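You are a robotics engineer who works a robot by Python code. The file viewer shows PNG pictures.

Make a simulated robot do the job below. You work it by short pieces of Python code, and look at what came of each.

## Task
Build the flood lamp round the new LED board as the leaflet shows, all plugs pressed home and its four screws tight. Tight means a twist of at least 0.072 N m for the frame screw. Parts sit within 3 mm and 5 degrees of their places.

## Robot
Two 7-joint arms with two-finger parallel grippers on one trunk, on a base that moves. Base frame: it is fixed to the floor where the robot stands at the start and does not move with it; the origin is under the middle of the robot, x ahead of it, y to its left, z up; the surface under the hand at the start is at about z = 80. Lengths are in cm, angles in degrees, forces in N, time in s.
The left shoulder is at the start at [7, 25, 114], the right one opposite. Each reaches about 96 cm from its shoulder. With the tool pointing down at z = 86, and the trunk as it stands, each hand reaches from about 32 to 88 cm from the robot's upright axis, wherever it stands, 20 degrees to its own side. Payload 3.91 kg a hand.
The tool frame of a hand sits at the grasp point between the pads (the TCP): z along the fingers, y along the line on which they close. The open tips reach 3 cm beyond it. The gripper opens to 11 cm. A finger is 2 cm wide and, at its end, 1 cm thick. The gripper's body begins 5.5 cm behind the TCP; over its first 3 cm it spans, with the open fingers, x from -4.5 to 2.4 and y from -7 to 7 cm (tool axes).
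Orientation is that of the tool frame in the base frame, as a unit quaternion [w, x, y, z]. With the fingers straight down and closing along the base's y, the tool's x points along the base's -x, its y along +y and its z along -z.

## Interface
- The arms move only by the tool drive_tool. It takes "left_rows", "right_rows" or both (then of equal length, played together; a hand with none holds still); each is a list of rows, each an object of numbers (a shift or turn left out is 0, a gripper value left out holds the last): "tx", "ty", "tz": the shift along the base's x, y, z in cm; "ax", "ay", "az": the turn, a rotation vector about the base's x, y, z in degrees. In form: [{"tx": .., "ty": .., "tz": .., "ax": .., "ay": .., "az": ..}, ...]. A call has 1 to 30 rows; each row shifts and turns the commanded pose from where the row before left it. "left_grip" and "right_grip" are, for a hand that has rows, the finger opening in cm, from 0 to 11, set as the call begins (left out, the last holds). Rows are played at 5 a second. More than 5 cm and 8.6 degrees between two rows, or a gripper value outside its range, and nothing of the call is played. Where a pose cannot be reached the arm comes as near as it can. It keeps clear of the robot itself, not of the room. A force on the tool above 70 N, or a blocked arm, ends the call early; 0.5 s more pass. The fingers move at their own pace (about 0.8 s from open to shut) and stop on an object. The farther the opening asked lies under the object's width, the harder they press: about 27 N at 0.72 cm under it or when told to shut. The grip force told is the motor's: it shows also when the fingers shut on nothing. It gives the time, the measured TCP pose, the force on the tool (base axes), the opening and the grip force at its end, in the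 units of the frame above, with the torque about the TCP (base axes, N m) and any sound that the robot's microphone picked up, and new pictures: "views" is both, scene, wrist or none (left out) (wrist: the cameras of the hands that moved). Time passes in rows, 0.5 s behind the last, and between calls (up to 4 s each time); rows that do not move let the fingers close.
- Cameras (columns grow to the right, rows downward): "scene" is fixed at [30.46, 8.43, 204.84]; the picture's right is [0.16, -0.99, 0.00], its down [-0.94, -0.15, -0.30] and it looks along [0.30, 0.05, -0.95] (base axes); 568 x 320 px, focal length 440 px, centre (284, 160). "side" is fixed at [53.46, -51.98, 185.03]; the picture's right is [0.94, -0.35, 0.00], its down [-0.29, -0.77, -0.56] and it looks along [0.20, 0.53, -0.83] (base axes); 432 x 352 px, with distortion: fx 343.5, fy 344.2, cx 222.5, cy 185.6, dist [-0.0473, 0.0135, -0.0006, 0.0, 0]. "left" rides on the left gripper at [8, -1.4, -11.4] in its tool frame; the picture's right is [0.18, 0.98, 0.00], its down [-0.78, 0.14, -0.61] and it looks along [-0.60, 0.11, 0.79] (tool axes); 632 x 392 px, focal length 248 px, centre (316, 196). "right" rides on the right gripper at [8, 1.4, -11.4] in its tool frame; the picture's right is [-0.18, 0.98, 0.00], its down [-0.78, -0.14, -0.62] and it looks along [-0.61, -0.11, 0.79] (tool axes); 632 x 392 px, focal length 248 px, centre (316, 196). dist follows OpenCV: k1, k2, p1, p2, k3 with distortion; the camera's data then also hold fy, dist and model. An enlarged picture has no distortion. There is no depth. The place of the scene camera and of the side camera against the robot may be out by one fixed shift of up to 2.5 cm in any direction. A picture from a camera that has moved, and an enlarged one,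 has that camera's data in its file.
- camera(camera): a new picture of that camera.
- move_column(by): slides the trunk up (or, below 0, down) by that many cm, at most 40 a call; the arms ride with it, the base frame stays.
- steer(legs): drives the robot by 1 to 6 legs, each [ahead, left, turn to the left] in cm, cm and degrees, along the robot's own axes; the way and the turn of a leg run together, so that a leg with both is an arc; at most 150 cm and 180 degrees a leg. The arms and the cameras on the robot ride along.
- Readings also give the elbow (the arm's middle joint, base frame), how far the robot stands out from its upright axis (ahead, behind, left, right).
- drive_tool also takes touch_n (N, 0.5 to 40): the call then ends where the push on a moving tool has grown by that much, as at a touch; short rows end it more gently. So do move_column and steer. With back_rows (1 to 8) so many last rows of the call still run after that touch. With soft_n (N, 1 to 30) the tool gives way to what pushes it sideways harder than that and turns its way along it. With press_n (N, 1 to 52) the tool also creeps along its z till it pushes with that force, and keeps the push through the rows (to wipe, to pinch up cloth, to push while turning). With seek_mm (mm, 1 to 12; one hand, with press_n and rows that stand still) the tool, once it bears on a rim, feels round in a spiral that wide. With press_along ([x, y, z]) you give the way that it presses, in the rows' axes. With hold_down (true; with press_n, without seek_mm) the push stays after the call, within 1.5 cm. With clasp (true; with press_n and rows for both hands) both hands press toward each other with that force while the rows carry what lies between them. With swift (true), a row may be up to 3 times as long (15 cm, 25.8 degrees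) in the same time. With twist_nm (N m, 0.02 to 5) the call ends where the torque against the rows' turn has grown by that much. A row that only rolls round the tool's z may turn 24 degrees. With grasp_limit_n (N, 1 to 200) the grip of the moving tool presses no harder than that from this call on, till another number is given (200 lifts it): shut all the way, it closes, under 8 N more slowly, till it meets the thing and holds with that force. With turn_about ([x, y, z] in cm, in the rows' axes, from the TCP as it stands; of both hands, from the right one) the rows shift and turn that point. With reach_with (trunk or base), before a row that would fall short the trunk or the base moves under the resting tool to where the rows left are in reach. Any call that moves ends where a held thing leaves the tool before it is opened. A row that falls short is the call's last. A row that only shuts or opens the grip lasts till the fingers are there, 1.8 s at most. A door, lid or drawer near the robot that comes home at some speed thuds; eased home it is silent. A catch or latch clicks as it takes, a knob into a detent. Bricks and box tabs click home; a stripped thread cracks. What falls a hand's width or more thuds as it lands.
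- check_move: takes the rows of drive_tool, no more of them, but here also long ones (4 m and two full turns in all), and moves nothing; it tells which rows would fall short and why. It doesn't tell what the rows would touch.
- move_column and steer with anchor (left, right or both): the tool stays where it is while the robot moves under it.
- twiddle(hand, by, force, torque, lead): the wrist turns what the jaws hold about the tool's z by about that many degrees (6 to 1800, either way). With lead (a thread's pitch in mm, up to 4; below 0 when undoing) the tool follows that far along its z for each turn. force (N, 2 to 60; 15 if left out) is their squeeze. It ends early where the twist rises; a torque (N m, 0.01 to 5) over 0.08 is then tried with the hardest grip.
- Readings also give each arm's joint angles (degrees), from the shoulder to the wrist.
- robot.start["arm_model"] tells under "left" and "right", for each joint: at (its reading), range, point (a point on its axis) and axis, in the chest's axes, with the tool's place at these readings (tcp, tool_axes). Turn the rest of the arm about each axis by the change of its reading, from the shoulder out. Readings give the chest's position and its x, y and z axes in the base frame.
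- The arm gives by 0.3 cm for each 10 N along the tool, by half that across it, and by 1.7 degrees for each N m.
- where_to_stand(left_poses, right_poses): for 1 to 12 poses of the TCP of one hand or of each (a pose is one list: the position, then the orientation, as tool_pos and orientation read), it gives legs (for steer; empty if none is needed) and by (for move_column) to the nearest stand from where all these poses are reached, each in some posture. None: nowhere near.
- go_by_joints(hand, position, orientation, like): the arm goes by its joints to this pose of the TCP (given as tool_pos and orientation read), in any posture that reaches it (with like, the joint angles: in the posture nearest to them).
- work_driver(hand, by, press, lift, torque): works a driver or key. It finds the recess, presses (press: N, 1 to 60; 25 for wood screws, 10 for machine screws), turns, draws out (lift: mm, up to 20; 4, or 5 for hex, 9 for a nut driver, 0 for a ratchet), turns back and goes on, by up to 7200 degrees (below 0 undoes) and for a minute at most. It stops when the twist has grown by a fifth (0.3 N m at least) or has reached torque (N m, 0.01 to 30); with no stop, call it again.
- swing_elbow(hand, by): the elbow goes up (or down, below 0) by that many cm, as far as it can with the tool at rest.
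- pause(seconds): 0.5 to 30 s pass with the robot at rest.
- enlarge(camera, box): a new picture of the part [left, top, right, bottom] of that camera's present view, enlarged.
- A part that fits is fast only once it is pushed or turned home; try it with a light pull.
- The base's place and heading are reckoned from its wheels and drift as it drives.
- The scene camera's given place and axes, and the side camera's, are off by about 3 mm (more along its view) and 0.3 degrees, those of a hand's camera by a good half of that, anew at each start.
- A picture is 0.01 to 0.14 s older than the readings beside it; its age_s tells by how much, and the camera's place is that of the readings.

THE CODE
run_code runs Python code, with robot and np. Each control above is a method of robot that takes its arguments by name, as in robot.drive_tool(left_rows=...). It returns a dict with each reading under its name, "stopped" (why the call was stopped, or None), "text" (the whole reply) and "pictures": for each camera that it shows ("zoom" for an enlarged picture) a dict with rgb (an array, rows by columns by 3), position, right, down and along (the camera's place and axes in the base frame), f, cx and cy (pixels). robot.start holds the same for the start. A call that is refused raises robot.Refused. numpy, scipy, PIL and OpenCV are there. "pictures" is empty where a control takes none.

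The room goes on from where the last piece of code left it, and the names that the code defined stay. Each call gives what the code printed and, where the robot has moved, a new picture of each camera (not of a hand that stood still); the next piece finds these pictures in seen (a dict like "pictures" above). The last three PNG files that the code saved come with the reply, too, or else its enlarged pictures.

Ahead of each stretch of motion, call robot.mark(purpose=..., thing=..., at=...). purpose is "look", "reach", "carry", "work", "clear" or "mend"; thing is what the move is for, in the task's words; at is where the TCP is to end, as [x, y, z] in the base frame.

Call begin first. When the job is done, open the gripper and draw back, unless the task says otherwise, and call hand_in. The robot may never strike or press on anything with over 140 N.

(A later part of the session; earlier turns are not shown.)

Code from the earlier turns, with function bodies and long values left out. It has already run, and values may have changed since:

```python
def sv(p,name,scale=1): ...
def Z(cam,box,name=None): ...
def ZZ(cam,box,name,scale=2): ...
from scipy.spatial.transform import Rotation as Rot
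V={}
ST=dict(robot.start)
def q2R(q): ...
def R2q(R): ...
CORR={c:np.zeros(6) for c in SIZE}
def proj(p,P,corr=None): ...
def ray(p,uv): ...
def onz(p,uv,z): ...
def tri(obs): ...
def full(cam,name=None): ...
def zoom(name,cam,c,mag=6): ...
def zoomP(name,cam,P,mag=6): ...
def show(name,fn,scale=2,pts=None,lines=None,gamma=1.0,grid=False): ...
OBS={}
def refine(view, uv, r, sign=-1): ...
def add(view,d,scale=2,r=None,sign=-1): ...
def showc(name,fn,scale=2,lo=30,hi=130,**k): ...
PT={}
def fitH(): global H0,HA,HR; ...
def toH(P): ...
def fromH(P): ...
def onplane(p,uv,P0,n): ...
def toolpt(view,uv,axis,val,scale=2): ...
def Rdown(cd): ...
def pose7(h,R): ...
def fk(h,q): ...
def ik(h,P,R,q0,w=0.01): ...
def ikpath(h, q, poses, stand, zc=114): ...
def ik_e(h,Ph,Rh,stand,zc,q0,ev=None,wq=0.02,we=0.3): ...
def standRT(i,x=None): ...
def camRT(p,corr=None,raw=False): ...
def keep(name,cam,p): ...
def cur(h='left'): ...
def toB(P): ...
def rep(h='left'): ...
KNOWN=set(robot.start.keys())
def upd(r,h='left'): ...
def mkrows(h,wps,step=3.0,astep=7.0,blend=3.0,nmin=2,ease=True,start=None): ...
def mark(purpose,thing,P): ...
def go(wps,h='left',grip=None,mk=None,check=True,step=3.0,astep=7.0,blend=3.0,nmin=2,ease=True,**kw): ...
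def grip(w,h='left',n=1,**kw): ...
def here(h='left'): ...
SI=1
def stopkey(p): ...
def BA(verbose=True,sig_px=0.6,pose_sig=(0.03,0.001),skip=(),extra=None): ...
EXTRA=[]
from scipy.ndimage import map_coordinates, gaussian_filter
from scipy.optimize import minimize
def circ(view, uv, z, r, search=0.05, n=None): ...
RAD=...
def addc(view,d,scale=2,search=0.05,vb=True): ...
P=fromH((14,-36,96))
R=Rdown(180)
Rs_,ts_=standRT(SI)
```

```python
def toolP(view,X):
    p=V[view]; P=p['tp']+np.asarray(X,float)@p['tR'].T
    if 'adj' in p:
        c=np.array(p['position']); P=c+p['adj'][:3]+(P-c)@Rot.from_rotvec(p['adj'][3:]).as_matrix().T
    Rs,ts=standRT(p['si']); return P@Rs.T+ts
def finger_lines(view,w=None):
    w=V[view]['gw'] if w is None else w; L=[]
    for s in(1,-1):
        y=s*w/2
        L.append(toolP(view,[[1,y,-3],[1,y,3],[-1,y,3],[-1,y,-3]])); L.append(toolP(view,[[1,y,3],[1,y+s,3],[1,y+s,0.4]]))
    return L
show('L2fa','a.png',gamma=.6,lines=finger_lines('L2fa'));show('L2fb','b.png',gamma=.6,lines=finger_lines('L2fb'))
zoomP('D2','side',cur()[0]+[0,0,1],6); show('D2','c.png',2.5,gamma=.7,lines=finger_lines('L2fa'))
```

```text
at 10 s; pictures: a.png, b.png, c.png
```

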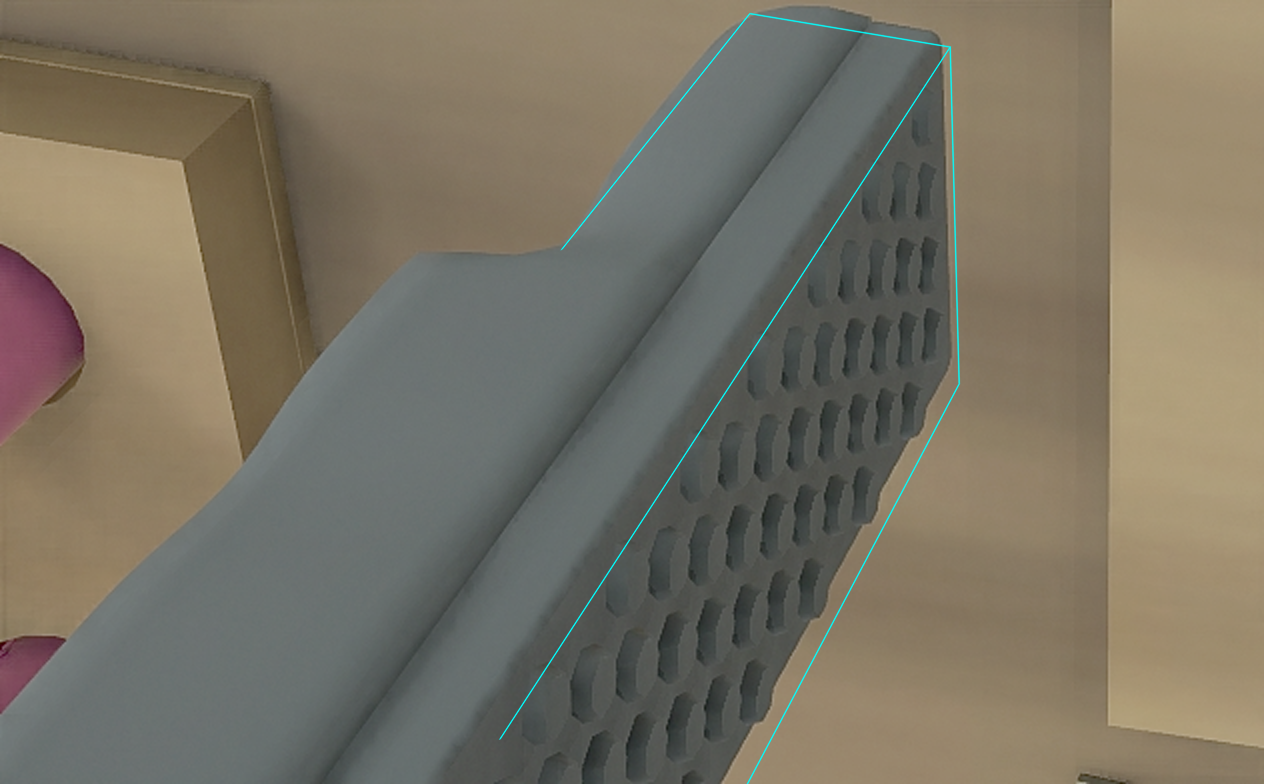

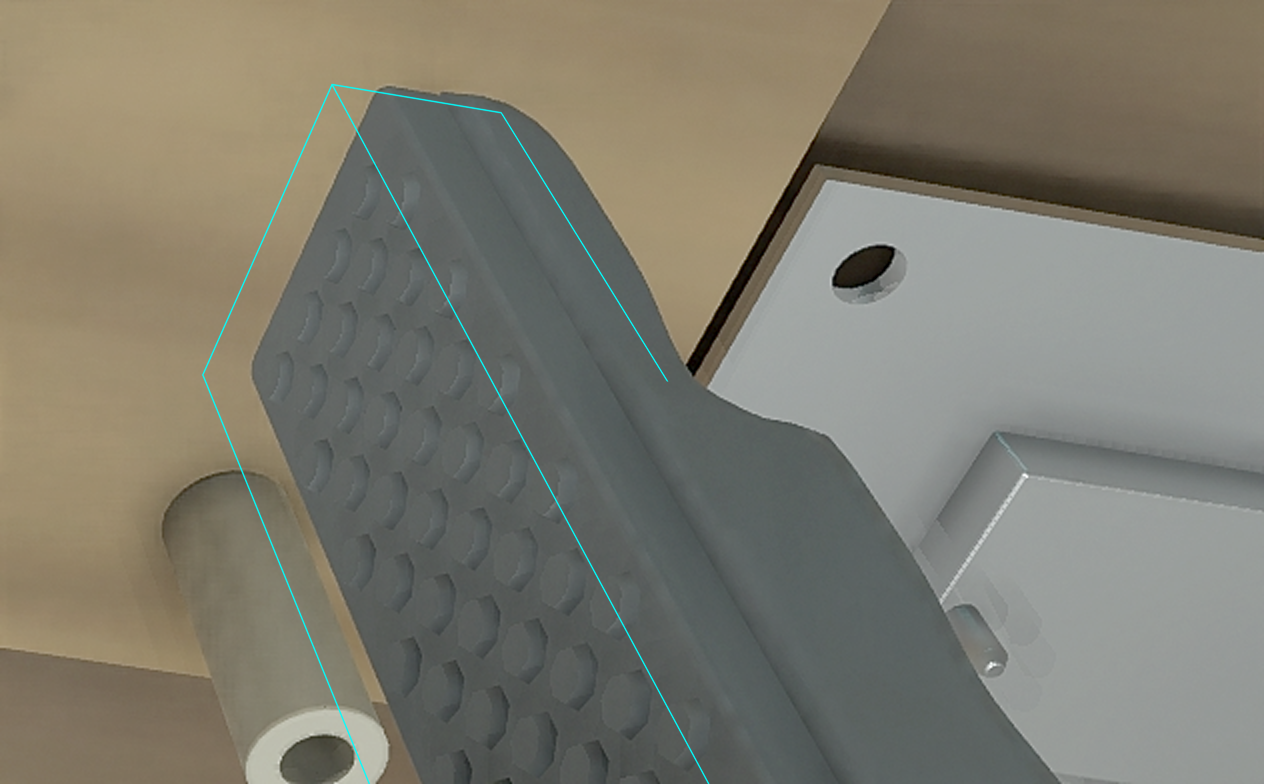

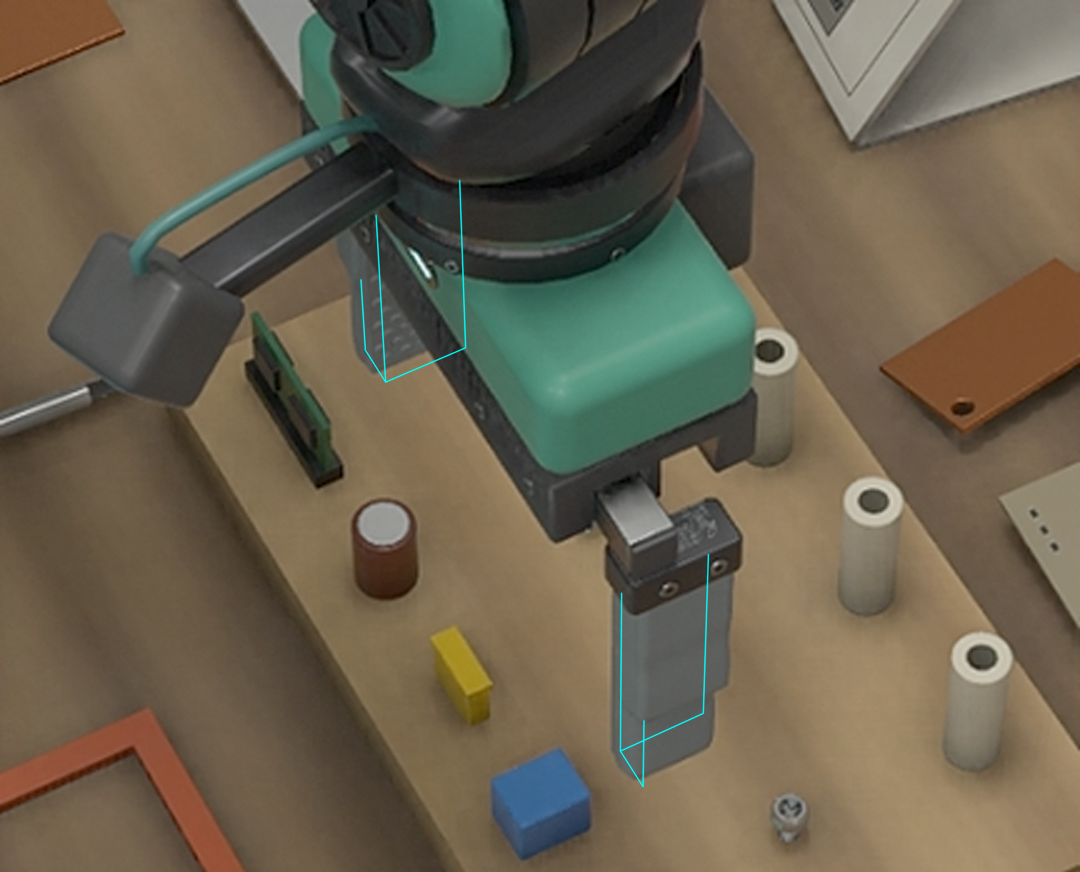

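```python
for k in('sc1','sc2','sc3','sc4'): RAD[k]=0.33
for k in 'sp1 sp2 sp3 sp4 hpFL hpFR hpNL hpNR'.split(): RAD[k]=0.365
addc('L2b',dict(sc4=(190,127),sc3=(547,186),sc2=(891,242)))
addc('kS',{k:OBS[k]['kS']*2 for k in('sc1','sc2','sc3','sc4')})
add('L2c',dict(kNL=(1178,212),chTR=(617,466),chTL=(1060,545)))
add('L2a',dict(reNR=(594,163),reNL=(753,189),reFR=(566,352),reFL=(719,380),fuNR=(971,296),fuNL=(1158,326),fuFR=(956,364),fuFL=(1139,397),plNR=(131,112),plNL=(316,145),plFR=(119,341),plFL=(298,372)))
for k in('hpNL','hpFL'): OBS[k].pop('L1p',None)
OBS['hpNR'].pop('L2d'); addc('L2fb',dict(hpNR=(869,274)))
BA()
def pr(ks): print('; '.join(f"{k} {toH(PT[k])[0]:.2f},{toH(PT[k])[1]:.2f},{PT[k][2]:.2f}" for k in ks.split()))
pr('re1 re2 reFL reFR reNL reNR capT fuFL fuFR fuNL fuNR plFL plFR plNL plNR chTL chTR kNL sc2 sp2')
c=toH(np.mean([PT[k] for k in('reFL','reFR','reNL','reNR')],0)); print(c)
r=go([((c[0]+0.75,c[1],86.9),Rdown(180))],grip=2.7,mk=('reach','relay'),step=2.5)
```

```text
L2b sc4 d0.2 r0.288 s2.7; sc3 d2.0 r0.324 s2.2; sc2 d0.5 r0.289 s2.4
kS sc1 d0.4 r0.327 s2.4; sc2 d0.5 r0.323 s2.3; sc3 d0.8 r0.330 s2.2; sc4 d1.1 r0.325 s2.2
L2fb hpNR d0.5 r0.375 s2.6
left [ 0.018 -0.042  0.122] [-0.12  -0.159 -0.221] sd [0.097 0.098 0.091] [0.078 0.06  0.069]
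stand [ 0.347 -0.011] 0.00199643031294025 rms 0.60 H [56.5  39.93  0.  ] 7.76 zs 87.874
last stop adj (array([-0.006,  0.023, -0.038]), array([-0.052,  0.017,  0.055]))
bad []
re1 4.19,-4.63,82.03; re2 4.18,-5.43,82.04; reFL 14.92,-35.24,83.11; reFR 14.95,-36.79,83.05; reNL 13.07,-35.27,83.05; reNR 13.13,-36.79,82.97; capT 14.02,-28.02,83.66; fuFL 14.33,-31.09,83.10; fuFR 14.35,-32.96,83.09; fuNL 13.65,-31.09,83.03; fuNR 13.69,-32.97,83.04; plFL 15.77,-39.42,82.69; plFR 15.78,-41.20,82.70; plNL 13.56,-39.44,82.63; plNR 13.57,-41.19,82.65; chTL 14.01,-21.03,83.85; chTR 14.03,-25.00,83.86; kNL 11.81,-20.02,81.47; sc2 19.01,-29.02,82.59; sp2 24.02,-29.01,85.38
[ 14.018 -36.023  83.044]
  extra: {"left joints allow a turn about the tool's z of": [240.0, -110.0]}
t=11.7 left H [ 14.687 -36.247  87.   ] cd 179.92 lean(u,v) [-0.1   0.24] w 2.65 gf 0.2 F [-1.2  0.8 -0.6] M [-0.02 -0.04  0.01] 
   q [72.8, 17.3, -77.0, 85.5, 72.8, -96.2, 73.1] elbow [  1.  -1. 103.] stopped: None
at 12 s; pictures: scene, left, side
```

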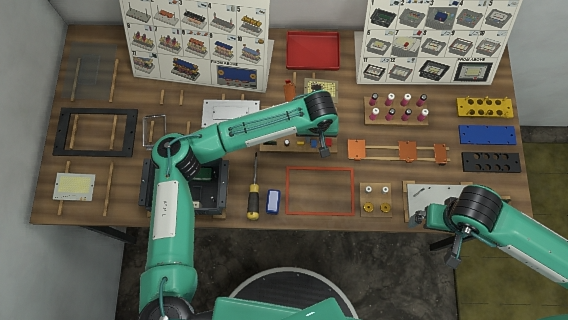

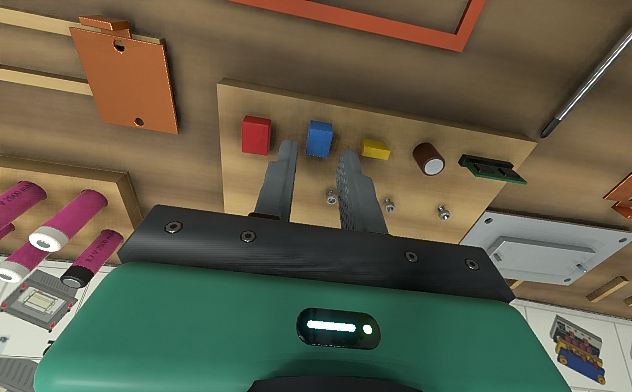

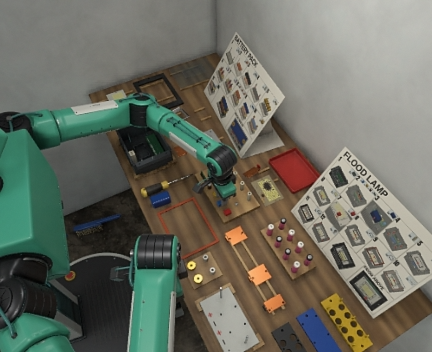

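```python
zoom('L3a','left',(322,158),6); zoom('L3b','left',(410,180),4.5);zoom('L3c','left',(280,160),5)
show('L3a','a.png',gamma=.7,lines=finger_lines('L3a'),pts=[PT[k] for k in('reFL','reFR','reNL','reNR')]);show('L3b','b.png',pts=[PT[k] for k in('capT','sc2','sc3')])
zoomP('D3','side',cur()[0]+[0,0,-2],6); show('D3','c.png',2.5,gamma=.7,lines=finger_lines('L3a'))
```

```text
at 12 s; pictures: a.png, b.png, c.png
```

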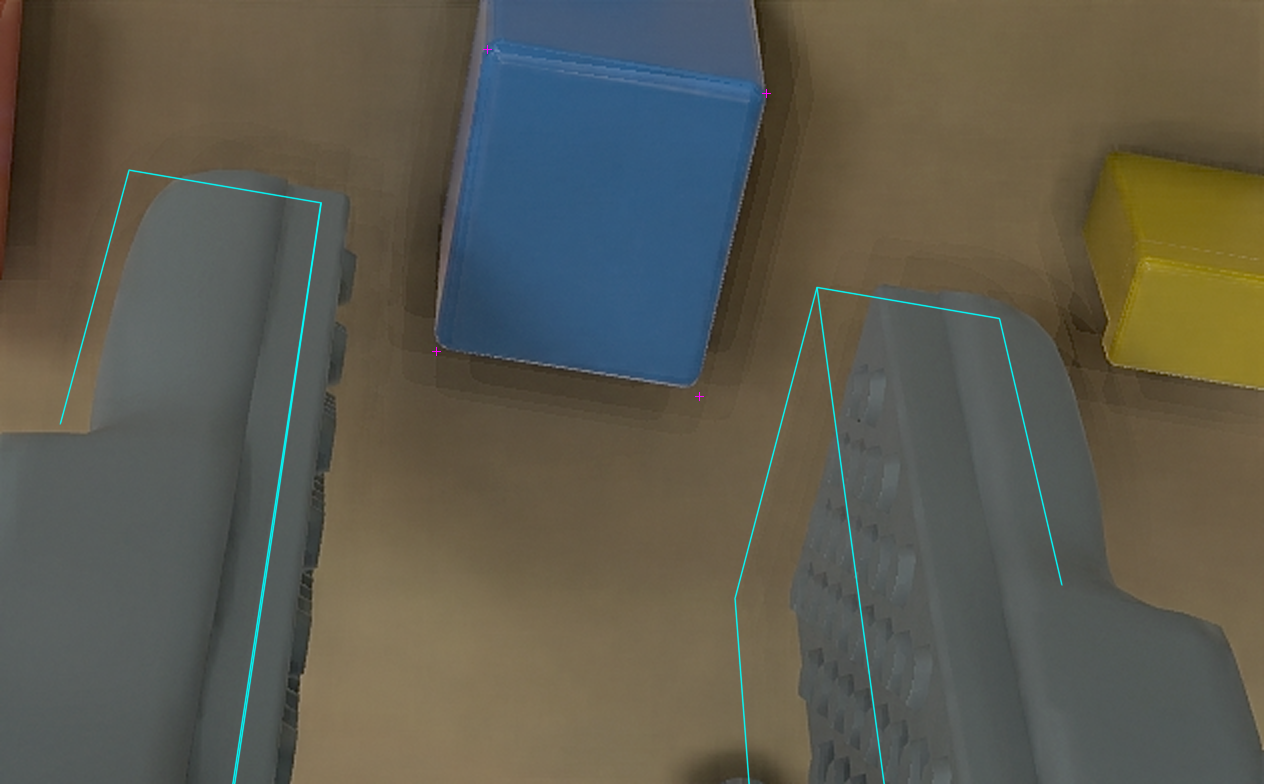

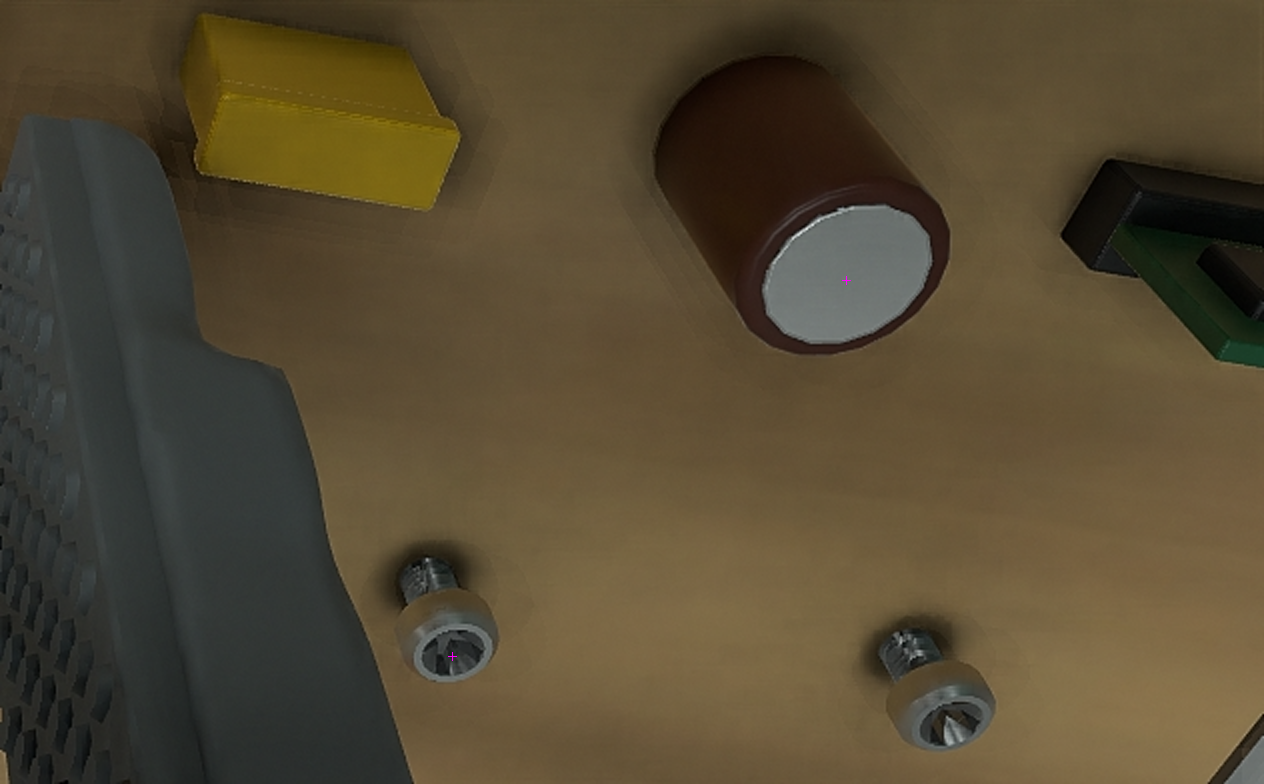

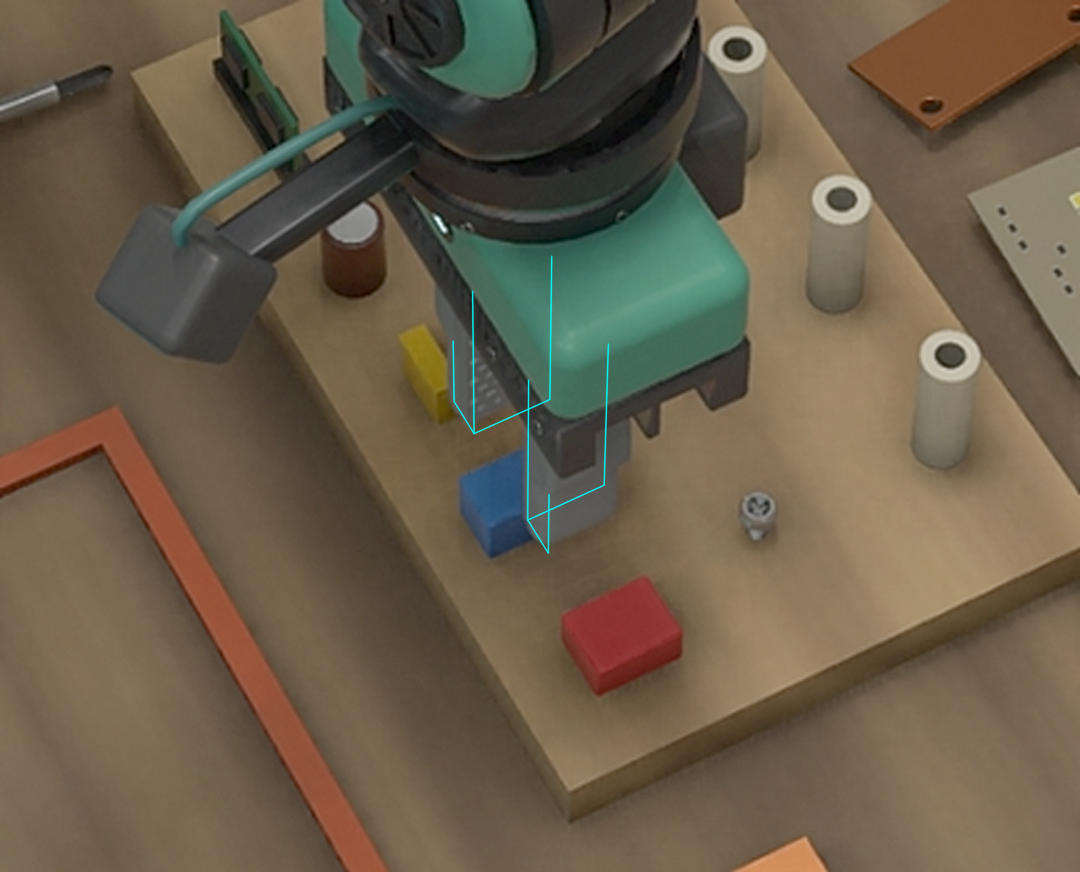

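```python
def mount():
    ps={stopkey(p):p for p in V.values() if p['cam']=='left'}.values()
    t=np.array([p['tR'].T@(np.array(p['position'])-p['tp']) for p in ps]); R=Rot.from_matrix([p['tR'].T@camRT(p,raw=True)[0] for p in ps])
    return R.mean().as_matrix(),t.mean(0),t.std(0)
MR,Mt,sd=mount(); print(Mt,sd,MR.T)
def toolray(view,uv,c=None):
    p=V[view]; c=CORR['left'] if c is None else c
    d=MR@Rot.from_rotvec(c[3:6]).as_matrix()@np.array([(uv[0]-p['cx'])/p['f'],(uv[1]-p['cy'])/p['f'],1]); return Mt+MR@c[:3],d/np.linalg.norm(d)
FING={'A':[('L3a',-1,(288,181)),('L3a',1,(940,292)),('L2fa',-1,(871,18)),('L2fb',1,(441,94))],
      'C':[('L3a',-1,(350,193)),('L3a',1,(879,286)),('L2fa',-1,(942,33)),('L2fb',1,(379,86))],
      'D':[('L3a',1,(790,595)),('L2fa',-1,(952,363)),('L2fb',1,(250,372))]}
def fingfit(c):
    out={};res=[]
    for k,obs in FING.items():
        A=np.zeros((3,3));b=np.zeros(3);rs=[]
        for v,s,uv in obs:
            t,d=toolray(v,np.array(uv)/2,c); m=np.array([1,s,1.]); t=t*m-[0,V[v]['gw']/2,0]; d=d*m
            M=np.eye(3)-np.outer(d,d); A+=M;b+=M@t; rs.append((t,M))
        P=np.linalg.solve(A,b); out[k]=P; res+=[M@(P-t) for t,M in rs]
    return out,np.concatenate(res)
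def fcon(C):
    o,res=fingfit(C[2]); return np.concatenate([res/0.015,[(o['C'][0]+o['D'][0])/2/0.04,((o['C'][2]+o['D'][2])/2-3)/0.06]])
print(fingfit(CORR['left']))
EXTRA[:]=[fcon]
addc('L3b',dict(capT=None,sc3=(452,653),sc2=(945,724)),search=.1)
BA(); print(fingfit(CORR['left']))
pr('re1 re2 reFL reFR reNL reNR capT sc2 sp2'); rep()
```

```text
[  8.047  -1.387 -11.41 ] [0.041 0.07  0.09 ] [[ 0.178  0.984 -0.001]
 [-0.776  0.14  -0.614]
 [-0.605  0.11   0.789]]
({'A': array([1.294, 0.286, 2.521]), 'C': array([ 1.252, -0.028,  2.576]), 'D': array([-0.737,  0.028,  2.727])}, array([-0.003,  0.031, -0.002, -0.015, -0.172,  0.032,  0.014,  0.162, -0.043,  0.004, -0.021,  0.013, -0.009,  0.032, -0.004, -0.007, -0.182,
        0.034,  0.014,  0.172, -0.042,  0.002, -0.022,  0.012,  0.021, -0.133,  0.04 , -0.004,  0.182, -0.054, -0.016, -0.049,  0.014]))
L3b capT d2.3 r0.614 s3.0; sc3 d3.0 r0.320 s1.6; sc2 d3.0 r0.286 s1.9
left [-0.146 -0.005  0.104] [-0.086 -0.144 -0.282] sd [0.02  0.046 0.047] [0.069 0.058 0.045]
stand [0.348 0.019] -0.014966710556421528 rms 21.31 H [56.515 39.784  0.   ] 7.80 zs 87.896
last stop adj (array([0.009, 0.005, 0.008]), array([ 0.01 , -0.011, -0.005]))
bad [('sc2', 'L3b', [-415.3, -59.3]), ('sc3', 'L3b', [-438.6, -61.3])]
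({'A': array([1.005, 0.424, 3.005]), 'C': array([0.96 , 0.099, 3.063]), 'D': array([-0.946,  0.067,  2.971])}, array([-0.001,  0.002, -0.001, -0.001, -0.001, -0.   , -0.   , -0.004,  0.001,  0.003,  0.003, -0.   , -0.008,  0.004, -0.004,  0.005, -0.009,
        0.005,  0.001,  0.004, -0.001,  0.001,  0.002, -0.   ,  0.033,  0.002,  0.02 , -0.022, -0.003, -0.013, -0.01 ,  0.001, -0.007]))
re1 4.18,-4.63,82.06; re2 4.18,-5.43,82.07; reFL 14.92,-35.24,83.14; reFR 14.94,-36.79,83.08; reNL 13.07,-35.27,83.08; reNR 13.12,-36.79,83.01; capT 14.01,-28.02,83.69; sc2 19.00,-29.02,82.62; sp2 24.02,-29.01,85.40
t=11.7 left H [ 14.661 -36.084  87.   ] cd 179.86 lean(u,v) [-0.1   0.24] w 2.65 gf 0.2 F [-1.2  0.8 -0.6] M [-0.02 -0.04  0.01] 
   q [72.8, 17.3, -77.0, 85.5, 72.8, -96.2, 73.1] elbow [  1.  -1. 103.] stopped: None
at 12 s; pictures: none, as the robot has not moved
```

```python
OBS['sc1']['L3b']=OBS['sc2']['L3b']; OBS['sc2']['L3b']=OBS['sc3'].pop('L3b')
def edge_ring(view,k,uv=None,search=.06):
    uv=proj(V[view],PT[k]) if uv is None else uv
    return circ(view,uv,PT[k][2],0.33,search)
BA()
for v in ('left0','L1h','L2a','L3a'):
    p=V[v]; print(v,p['tR'].T@(np.array(p['position'])-p['tp']),np.degrees(Rot.from_matrix(p['tR'].T@camRT(p,raw=True)[0]@MR.T).as_rotvec()),p['adj'][:3],np.degrees(p['adj'][3:]),p['position'],p['tp'])
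print(seen['left']['position'],seen['left']['along'],V['L3a']['along'])
```

```text
left [-0.149 -0.005  0.103] [-0.088 -0.135 -0.279] sd [0.02  0.046 0.047] [0.069 0.057 0.045]
stand [0.349 0.016] -0.01812381541487452 rms 0.60 H [56.515 39.789  0.   ] 7.81 zs 87.897
last stop adj (array([ 0.007, -0.002,  0.015]), array([ 0.004, -0.011, -0.012]))
bad []
left0 [  8.01   -1.384 -11.326] [0.049 0.039 0.148] [-0.003  0.006  0.027] [ 0.029 -0.031  0.022] [ 33.71  34.3  128.11] [ 41.74  35.7  116.8 ]
L1h [  8.003  -1.344 -11.37 ] [ 0.03  -0.028 -0.009] [ 0.004 -0.025 -0.003] [-0.023 -0.017 -0.07 ] [ 47.6   38.26 128.21] [ 55.6   39.62 116.84]
L2a [  8.099  -1.502 -11.562] [-0.102  0.04  -0.019] [-0.01   0.027 -0.048] [-0.045  0.026  0.059] [ 67.05   3.81 107.47] [74.9   6.36 95.92]
L3a [  8.074  -1.319 -11.382] [ 0.023 -0.05  -0.12 ] [ 0.007 -0.002  0.015] [ 0.004 -0.011 -0.012] [67.8   3.58 98.39] [75.6   6.01 87.  ]
[67.8   3.58 98.39] [ 0.583  0.194 -0.789] [ 0.583  0.194 -0.789]
at 12 s; pictures: none, as the robot has not moved
```

```python
for sig in [(0.15,0.003),(0.005,0.0002)]:
    BA(pose_sig=sig)
    for v in ('left0','L1h','L2a','L3a'):
        p=V[v]; print('  ',v,p['adj'][:3],np.degrees(p['adj'][3:]),' tool-implied shift',p['tp']+p['tR']@Mt-np.array(p['position']))
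```

```text
left [-0.181  0.022  0.095] [-0.015 -0.033 -0.241] sd [0.028 0.049 0.049] [0.092 0.085 0.052]
stand [0.275 0.026] -0.02845747025284989 rms 0.59 H [56.44  39.819  0.   ] 7.82 zs 87.934
last stop adj (array([-0.014, -0.003,  0.04 ]), array([-0.028,  0.055, -0.003]))
bad []
   left0 [-0.024  0.014  0.071] [ 0.013 -0.02   0.001]  tool-implied shift [-0.037 -0.003  0.084]
   L1h [ 0.043 -0.104 -0.012] [ 0.056 -0.028 -0.057]  tool-implied shift [-0.044 -0.043  0.04 ]
   L2a [-0.023  0.108 -0.177] [-0.084 -0.074  0.042]  tool-implied shift [ 0.037  0.121 -0.152]
   L3a [-0.014 -0.003  0.04 ] [-0.028  0.055 -0.003]  tool-implied shift [ 0.037 -0.064  0.028]
left [-0.122  0.005  0.111] [-0.056 -0.217 -0.334] sd [0.012 0.044 0.047] [0.047 0.028 0.035]
stand [ 0.345 -0.068] -0.07297729450653943 rms 0.65 H [56.508 39.713  0.   ] 7.77 zs 87.831
last stop adj (array([ 0.005, -0.002,  0.002]), array([-0.001, -0.008, -0.007]))
bad []
   left0 [-0.     0.     0.002] [ 0.004 -0.005  0.002]  tool-implied shift [-0.037 -0.003  0.084]
   L1h [ 0.001 -0.001  0.   ] [-0.004 -0.004 -0.014]  tool-implied shift [-0.044 -0.043  0.04 ]
   L2a [-0.006  0.003 -0.004] [-0.004  0.016  0.02 ]  tool-implied shift [ 0.037  0.121 -0.152]
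   L3a [ 0.005 -0.002  0.002] [-0.001 -0.008 -0.007]  tool-implied shift [ 0.037 -0.064  0.028]
at 12 s; pictures: none, as the robot has not moved
```

```python
def camRT(p,corr=None,raw=False):
    if '_raw' not in p:
        R=np.array([p['right'],p['down'],p['along']],float).T
        U,_,Wt=np.linalg.svd(R); R=U@Wt; t=np.array(p['position'],float)
        if p['cam']=='left':
            t2=p['tp']+p['tR']@Mt
            if np.linalg.norm(t2-t)<0.4: t=(t+t2)/2; R=Rot.from_matrix([R,p['tR']@MR]).mean().as_matrix()
        p['_raw']=(R,t)
    R,t=p['_raw']
    if raw: return R,t
    c=CORR[p['cam']] if corr is None else corr
    t=t+R@c[:3]; R=R@Rot.from_rotvec(c[3:6]).as_matrix()
    if 'adj' in p and corr is None:
        a=p['adj']; t=t+a[:3]; R=Rot.from_rotvec(a[3:6]).as_matrix()@R
    if p['cam'] in('left','right'):
        Rs,ts=standRT(p.get('si',0)); t=Rs@t+ts; R=Rs@R
    return R,t
def toolpose(view):
    R,t=camRT(V[view]); c=CORR['left']; Rm=MR@Rot.from_rotvec(c[3:]).as_matrix(); tm=Mt+MR@c[:3]
    Rt=R@Rm.T; return t-Rt@tm,Rt
def toolP(view,X):
    P,R=toolpose(view); return P+np.asarray(X,float)@R.T
CURV=[None]
_keep=keep
def keep(name,cam,p):
    p=_keep(name,cam,p)
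    if cam=='left':
        for q in list(V.values()):
            if q is not p and q['cam']=='left' and 'adj' in q and stopkey(q)==stopkey(p): p['adj']=q['adj'].copy()
        CURV[0]=name
    return p
def cur(h='left'):
    if h=='left' and CURV[0] is not None: return toolpose(CURV[0])
    Rs,ts=standRT(SI); return Rs@np.array(ST[h+'_tool_pos'])+ts, Rs@q2R(ST[h+'_orientation'])
def upd(r,h='left'):
    ST.update({k:v for k,v in r.items() if k not in('pictures',)})
    ex={k:v for k,v in r.items() if k not in KNOWN and 'allow a turn' not in k}
    if ex: print('  extra:',ex)
    CURV[0]=None; full('left'); rep(h); return r
_BA=BA
def BA(verbose=True,**k): _BA(verbose,pose_sig=(0.05,0.0012),**k)
for k in('sc1','sc2','sc3','sc4'): RAD[k]=0.325
BA(); full('left'); rep()
pr('re1 re2 reFL reFR reNL reNR capT sc2 sp2 kNL')
c=toH(np.mean([PT[k] for k in('reFL','reFR','reNL','reNR')],0)); print(c)
for uv in [(484,38),(769,89),(436,347),(701,388)]: print(toH(onz(V['L3a'],np.array(uv)/2,c[2])))
```

```text
left [-0.174  0.001  0.1  ] [-0.064 -0.053 -0.256] sd [0.022 0.047 0.048] [0.076 0.065 0.047]
stand [0.322 0.042] 0.019129607740093528 rms 0.59 H [56.483 39.861  0.   ] 7.88 zs 87.891
last stop adj (array([-0.015,  0.012,  0.012]), array([0.004, 0.013, 0.008]))
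bad []
t=11.7 left H [ 14.608 -36.093  87.   ] cd 179.89 lean(u,v) [-0.08  0.23] w 2.65 gf 0.2 F [-1.2  0.8 -0.6] M [-0.02 -0.04  0.01] 
   q [72.8, 17.3, -77.0, 85.5, 72.8, -96.2, 73.1] elbow [  1.  -1. 103.] stopped: None
re1 4.18,-4.62,82.04; re2 4.18,-5.42,82.05; reFL 14.93,-35.26,83.05; reFR 14.96,-36.80,82.97; reNL 13.08,-35.29,82.98; reNR 13.14,-36.81,82.91; capT 14.03,-28.03,83.60; sc2 19.00,-29.03,82.55; sp2 24.05,-29.02,85.31; kNL 11.82,-20.03,81.41
[ 14.029 -36.04   82.976]
[ 13.065 -36.902  82.976]
[ 13.074 -35.323  82.976]
[ 14.959 -36.869  82.976]
[ 14.948 -35.305  82.976]
at 12 s; pictures: none, as the robot has not moved
```

```python
r=go([((14.76,-36.09,84.95),Rdown(180))],mk=('reach','relay'),step=1.0)
r=grip(0)
zoom('L4a','left',(322,150),5); show('L4a','a.png',gamma=.7)
addc('L4a',{},vb=False)
zoom('L4b','left',(430,185),4); addc('L4b',dict(capT=None),search=.2); show('L4b','b.png',pts=[PT[k] for k in('capT','sc1','sc2','kNL')])
```

```text
t=13.1 left H [ 14.743 -35.921  84.846] cd 179.84 lean(u,v) [-0.05  0.16] w 2.65 gf 0.0 F [ 0.   0.1 -0.2] M [-0.   -0.01  0.01] 
   q [71.2, 17.3, -77.7, 84.7, 71.4, -94.6, 72.4] elbow [  1.  -1. 102.] stopped: None
  extra: {'left_mean force': [0.09, -0.77, 0.11], 'right_mean force': [0.29, 0.03, 0.31]}
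t=13.6 left H [ 14.735 -35.992  84.839] cd -179.82 lean(u,v) [-0.03 -0.16] w 1.45 gf 26.9 F [ 0.9 -0.8 -0.2] M [-0.04 -0.    0.01] 
   q [71.1, 17.4, -77.5, 84.8, 71.4, -94.5, 72.7] elbow [  1.  -1. 102.] stopped: None
L4b capT d1.1 r0.617 s3.0
at 14 s; pictures: scene, left, side, a.png, b.png
```

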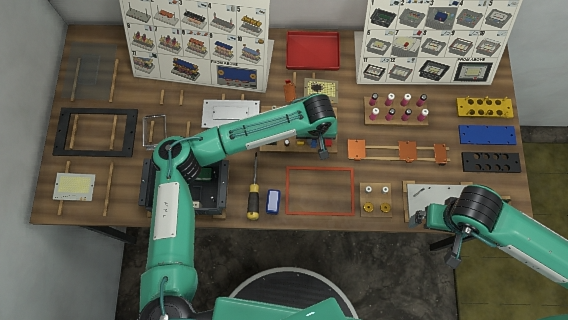

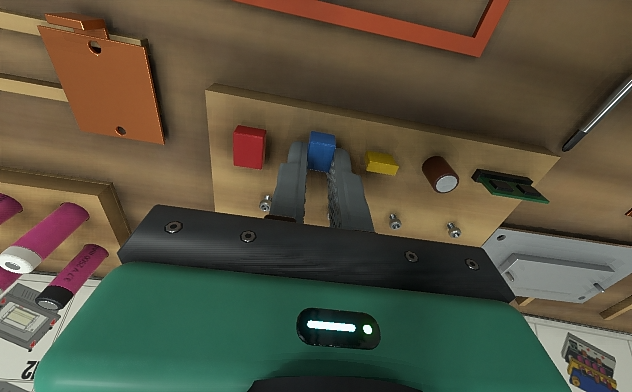

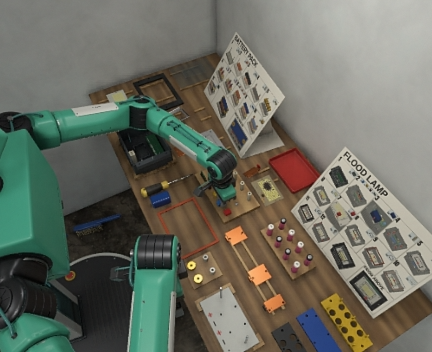

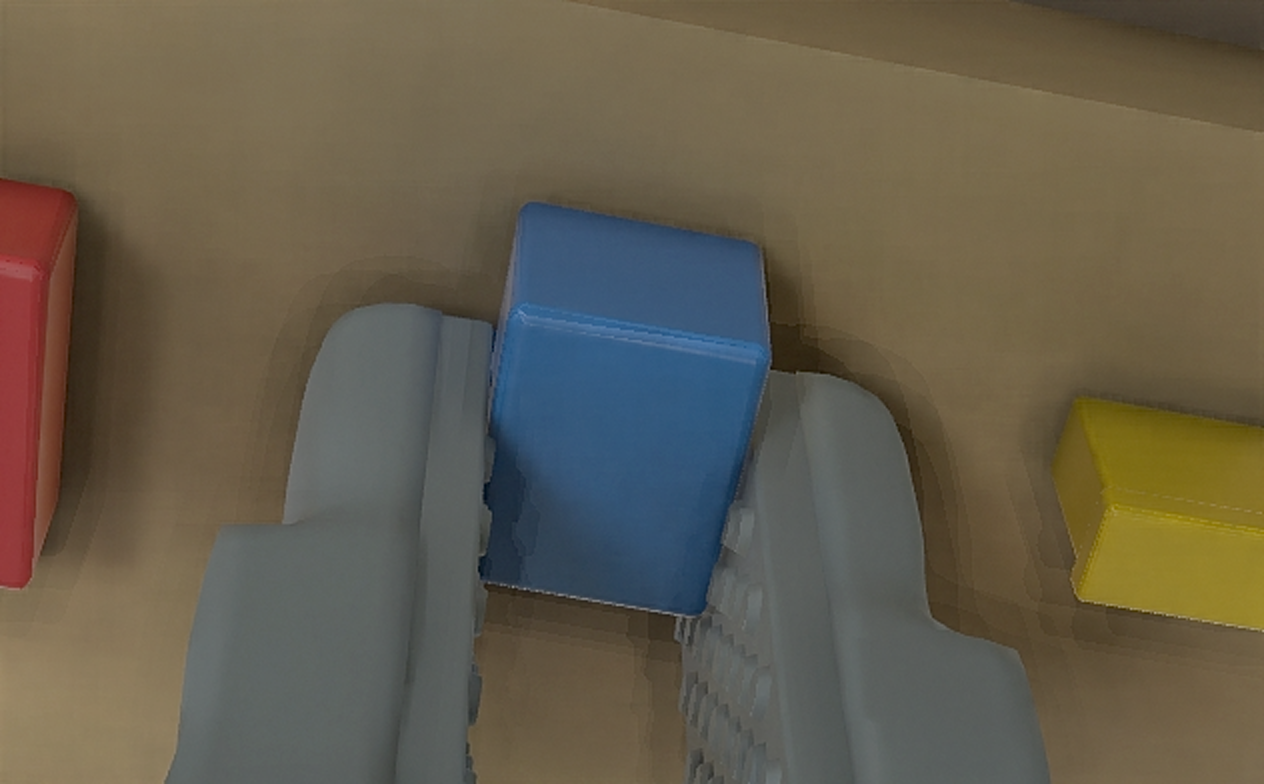

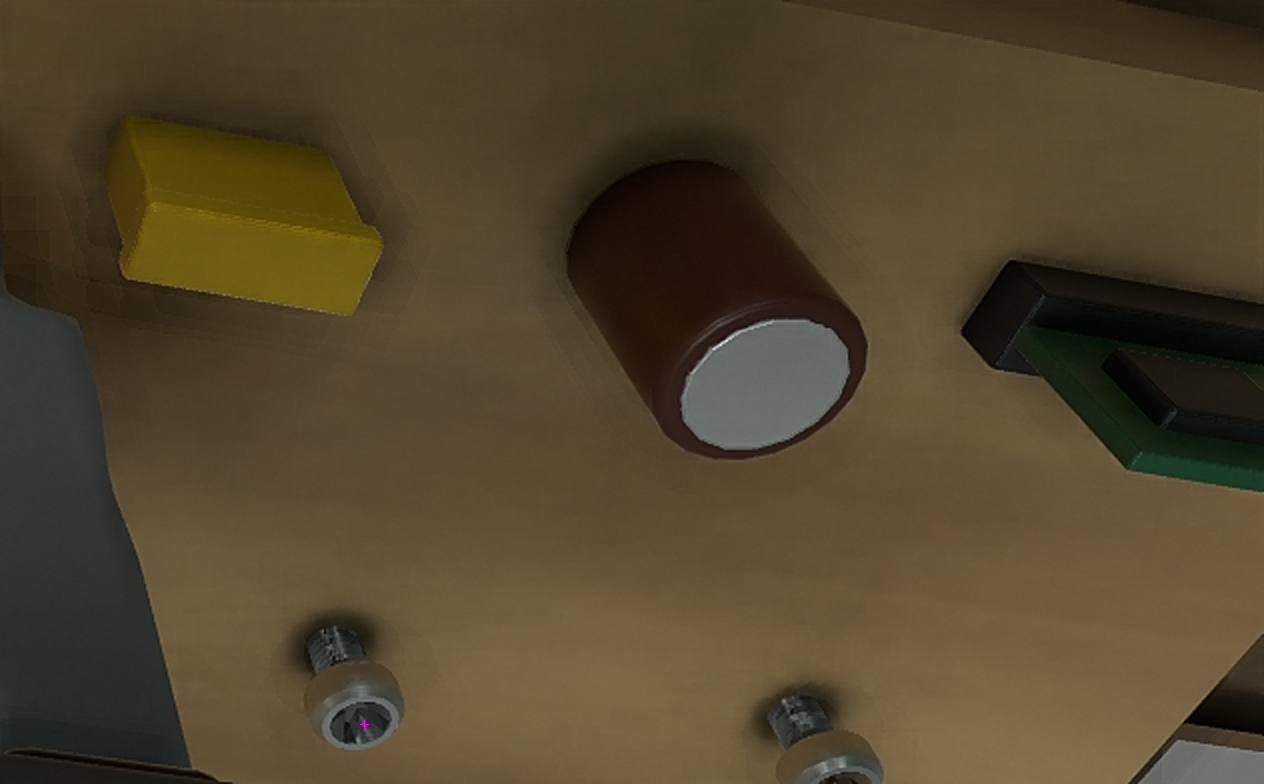

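```python
addc('L4b',dict(sc2=(361,722)),search=.05)
zoomP('L4c','left',PT['sc4'],6); addc('L4c',dict(sc4=None),search=.1)
BA(False); rep(); G4=toolpose('L4a')
h=here()
r=go([((h[0],h[1],h[2]+4.5),None)],mk=('carry','relay'),step=1.2)
zoom('L5a','left',(322,135),4); show('L5a','a.png',gamma=.7)
zoomP('D5','side',cur()[0]+[0,0,-3],6); show('D5','b.png',2.5,gamma=.7)
```

```text
L4b sc2 d0.7 r0.286 s2.2
L4c sc4 d1.1 r0.321 s1.5
t=13.6 left H [ 14.731 -36.001  84.85 ] cd -179.82 lean(u,v) [-0.02 -0.15] w 1.45 gf 26.9 F [ 0.9 -0.8 -0.2] M [-0.04 -0.    0.01] 
   q [71.1, 17.4, -77.5, 84.8, 71.4, -94.5, 72.7] elbow [  1.  -1. 102.] stopped: None
t=15.2 left H [ 14.848 -35.942  89.543] cd -179.85 lean(u,v) [-0.06 -0.04] w 1.45 gf 27.1 F [-0.1 -0.1 -0.5] M [ 0.01 -0.    0.  ] 
   q [74.1, 17.3, -75.1, 86.0, 73.9, -98.5, 73.5] elbow [  2.  -1. 104.] stopped: None
at 15 s; pictures: scene, left, side, a.png, b.png
```

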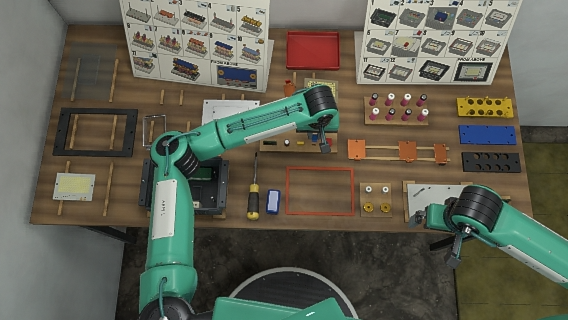

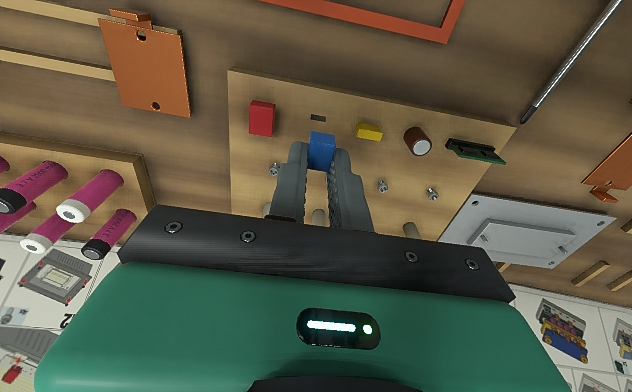

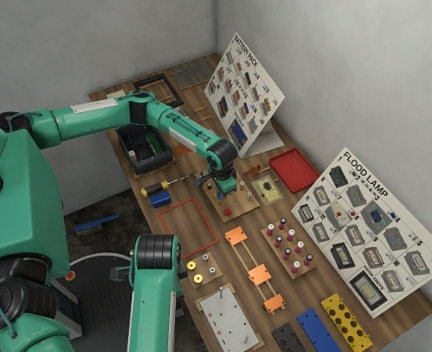

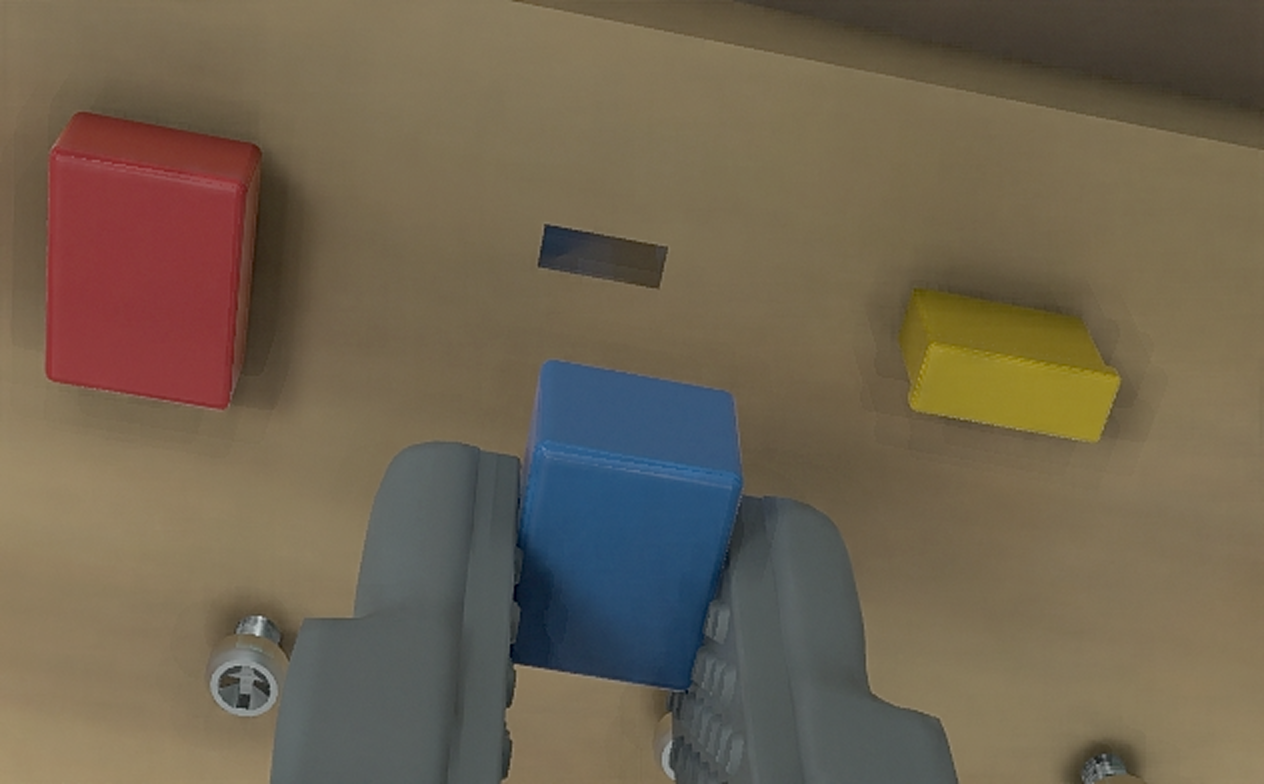

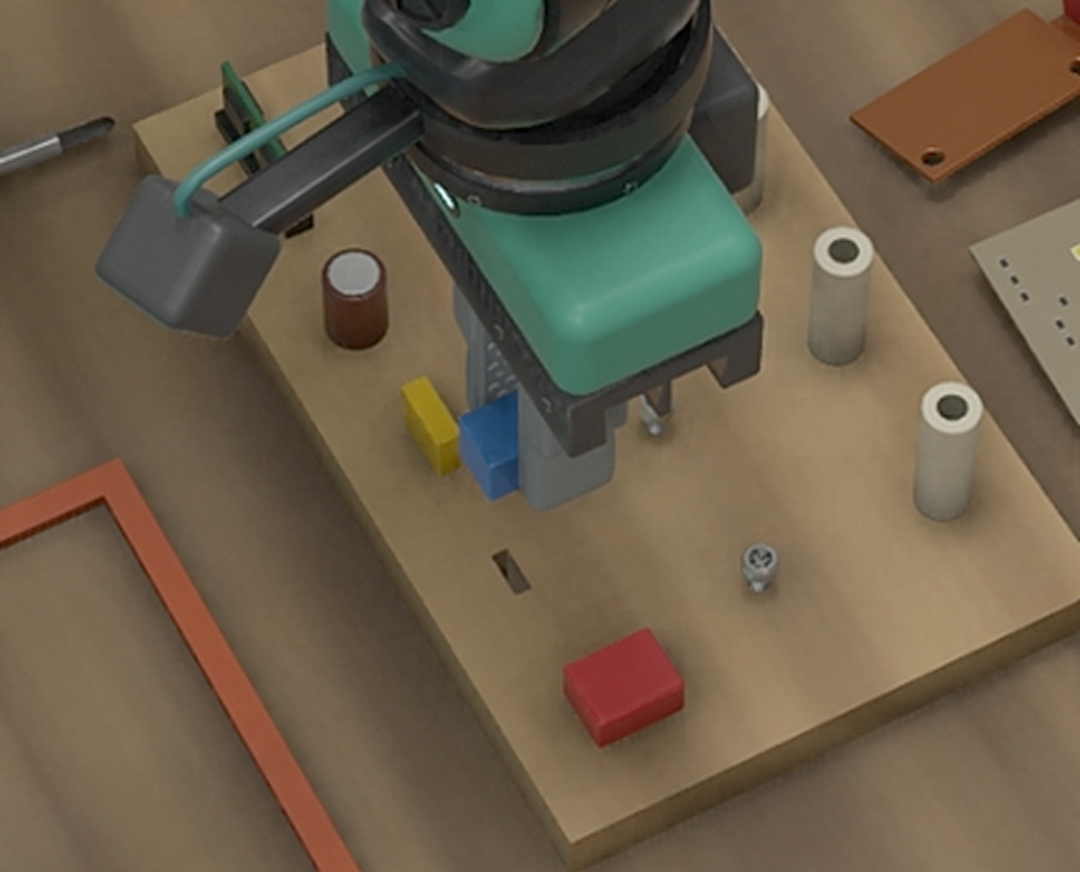

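```python
def intool(view,uv,z,scale=2,axis=2):
    t,d=toolray(view,np.array(uv,float)/scale); return t+d*(z-t[axis])/d[axis]
add('L5a',dict(slreNR=(545,224),slreNL=(668,246),slreFR=(538,267),slreFL=(660,289)))
add('D5',dict(slreNL=(491,555),slreFL=(508,548),slreNR=(514,594),slreFR=(531,587)),2.5)
addc('L5a',dict(sc4=(244,688)))
zoom('L5b','left',(440,165),4); addc('L5b',dict(capT=None,sc1=None,sc2=None),search=.15)
BA(); rep(); pr('slreNR slreNL slreFR slreFL kNL')
zt=(G4[0][2]-82.98); print(zt)
for v,c4 in (('L4a',[(514,303),(774,346),(480,581),(706,618)]),('L5a',[(535,438),(744,473),(509,661),(690,692)])):
    X=np.array([intool(v,uv,zt) for uv in c4]); print(X,X.mean(0))
print([intool('L4a',uv,X[0,0],axis=0) for uv in [(521,201),(762,243)]])
P4,R4=toolpose('L4a'); print('slot in tool',(np.mean([PT[k] for k in('slreNR','slreNL','slreFR','slreFL')],0)-P4)@R4)
```

```text
L5a sc4 d0.2 r0.283 s2.5
L5b capT d2.5 r0.617 s3.1; sc1 d2.0 r0.287 s2.0; sc2 d1.9 r0.287 s2.3
left [-0.174 -0.     0.101] [-0.07  -0.054 -0.257] sd [0.021 0.047 0.048] [0.074 0.063 0.046]
stand [0.321 0.041] 0.02375497327451137 rms 0.59 H [56.485 39.861  0.   ] 7.88 zs 87.896
last stop adj (array([ 0.011,  0.006, -0.061]), array([-0.012,  0.002,  0.023]))
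bad []
t=15.2 left H [ 14.863 -35.923  89.482] cd -179.82 lean(u,v) [-0.07 -0.05] w 1.45 gf 27.1 F [-0.1 -0.1 -0.5] M [ 0.01 -0.    0.  ] 
   q [74.1, 17.3, -75.1, 86.0, 73.9, -98.5, 73.5] elbow [  2.  -1. 104.] stopped: None
slreNR 13.76,-36.66,81.56; slreNL 13.78,-35.43,81.48; slreFR 14.22,-36.65,81.50; slreFL 14.25,-35.40,81.41; kNL 11.82,-20.03,81.42
1.8697813225398647
[[ 1.691 -0.772  1.87 ]
 [ 1.7    0.76   1.87 ]
 [-0.191 -0.668  1.87 ]
 [-0.2    0.771  1.87 ]] [0.75  0.023 1.87 ]
[[ 1.709 -0.794  1.87 ]
 [ 1.715  0.744  1.87 ]
 [-0.173 -0.682  1.87 ]
 [-0.194  0.76   1.87 ]] [0.764 0.007 1.87 ]
[array([ 1.709, -0.762,  3.268]), array([1.709, 0.769, 3.273])]
slot in tool [ 0.721 -0.033  3.389]
at 15 s; pictures: 110_zoom.png
```

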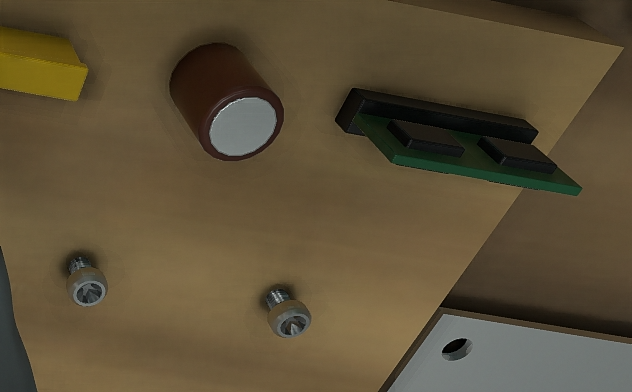

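```python
RE=np.array([0.755,0.0,3.38])
r=go([((13,-30,94.5),None),((4.95,-5.02,94.5),Rdown(180)),((4.95,-5.02,88.7),Rdown(180))],mk=('carry','relay'),step=3)
zoom('L6a','left',(340,130),4); show('L6a','a.png',gamma=.7,pts=[PT[k] for k in 're1 re2 fu1 fu2 cap1 cap2'.split()])
```

```text
t=19.1 left H [ 4.913 -5.    88.706] cd -179.81 lean(u,v) [-0.02 -0.12] w 1.44 gf 27.2 F [ 0.5 -1.3 -1.2] M [-0.    0.04  0.02] 
   q [68.4, 65.3, -74.4, 121.1, 80.4, -90.9, 62.5] elbow [-14.  27. 108.] stopped: None
at 19 s; pictures: scene, left, side, a.png
```

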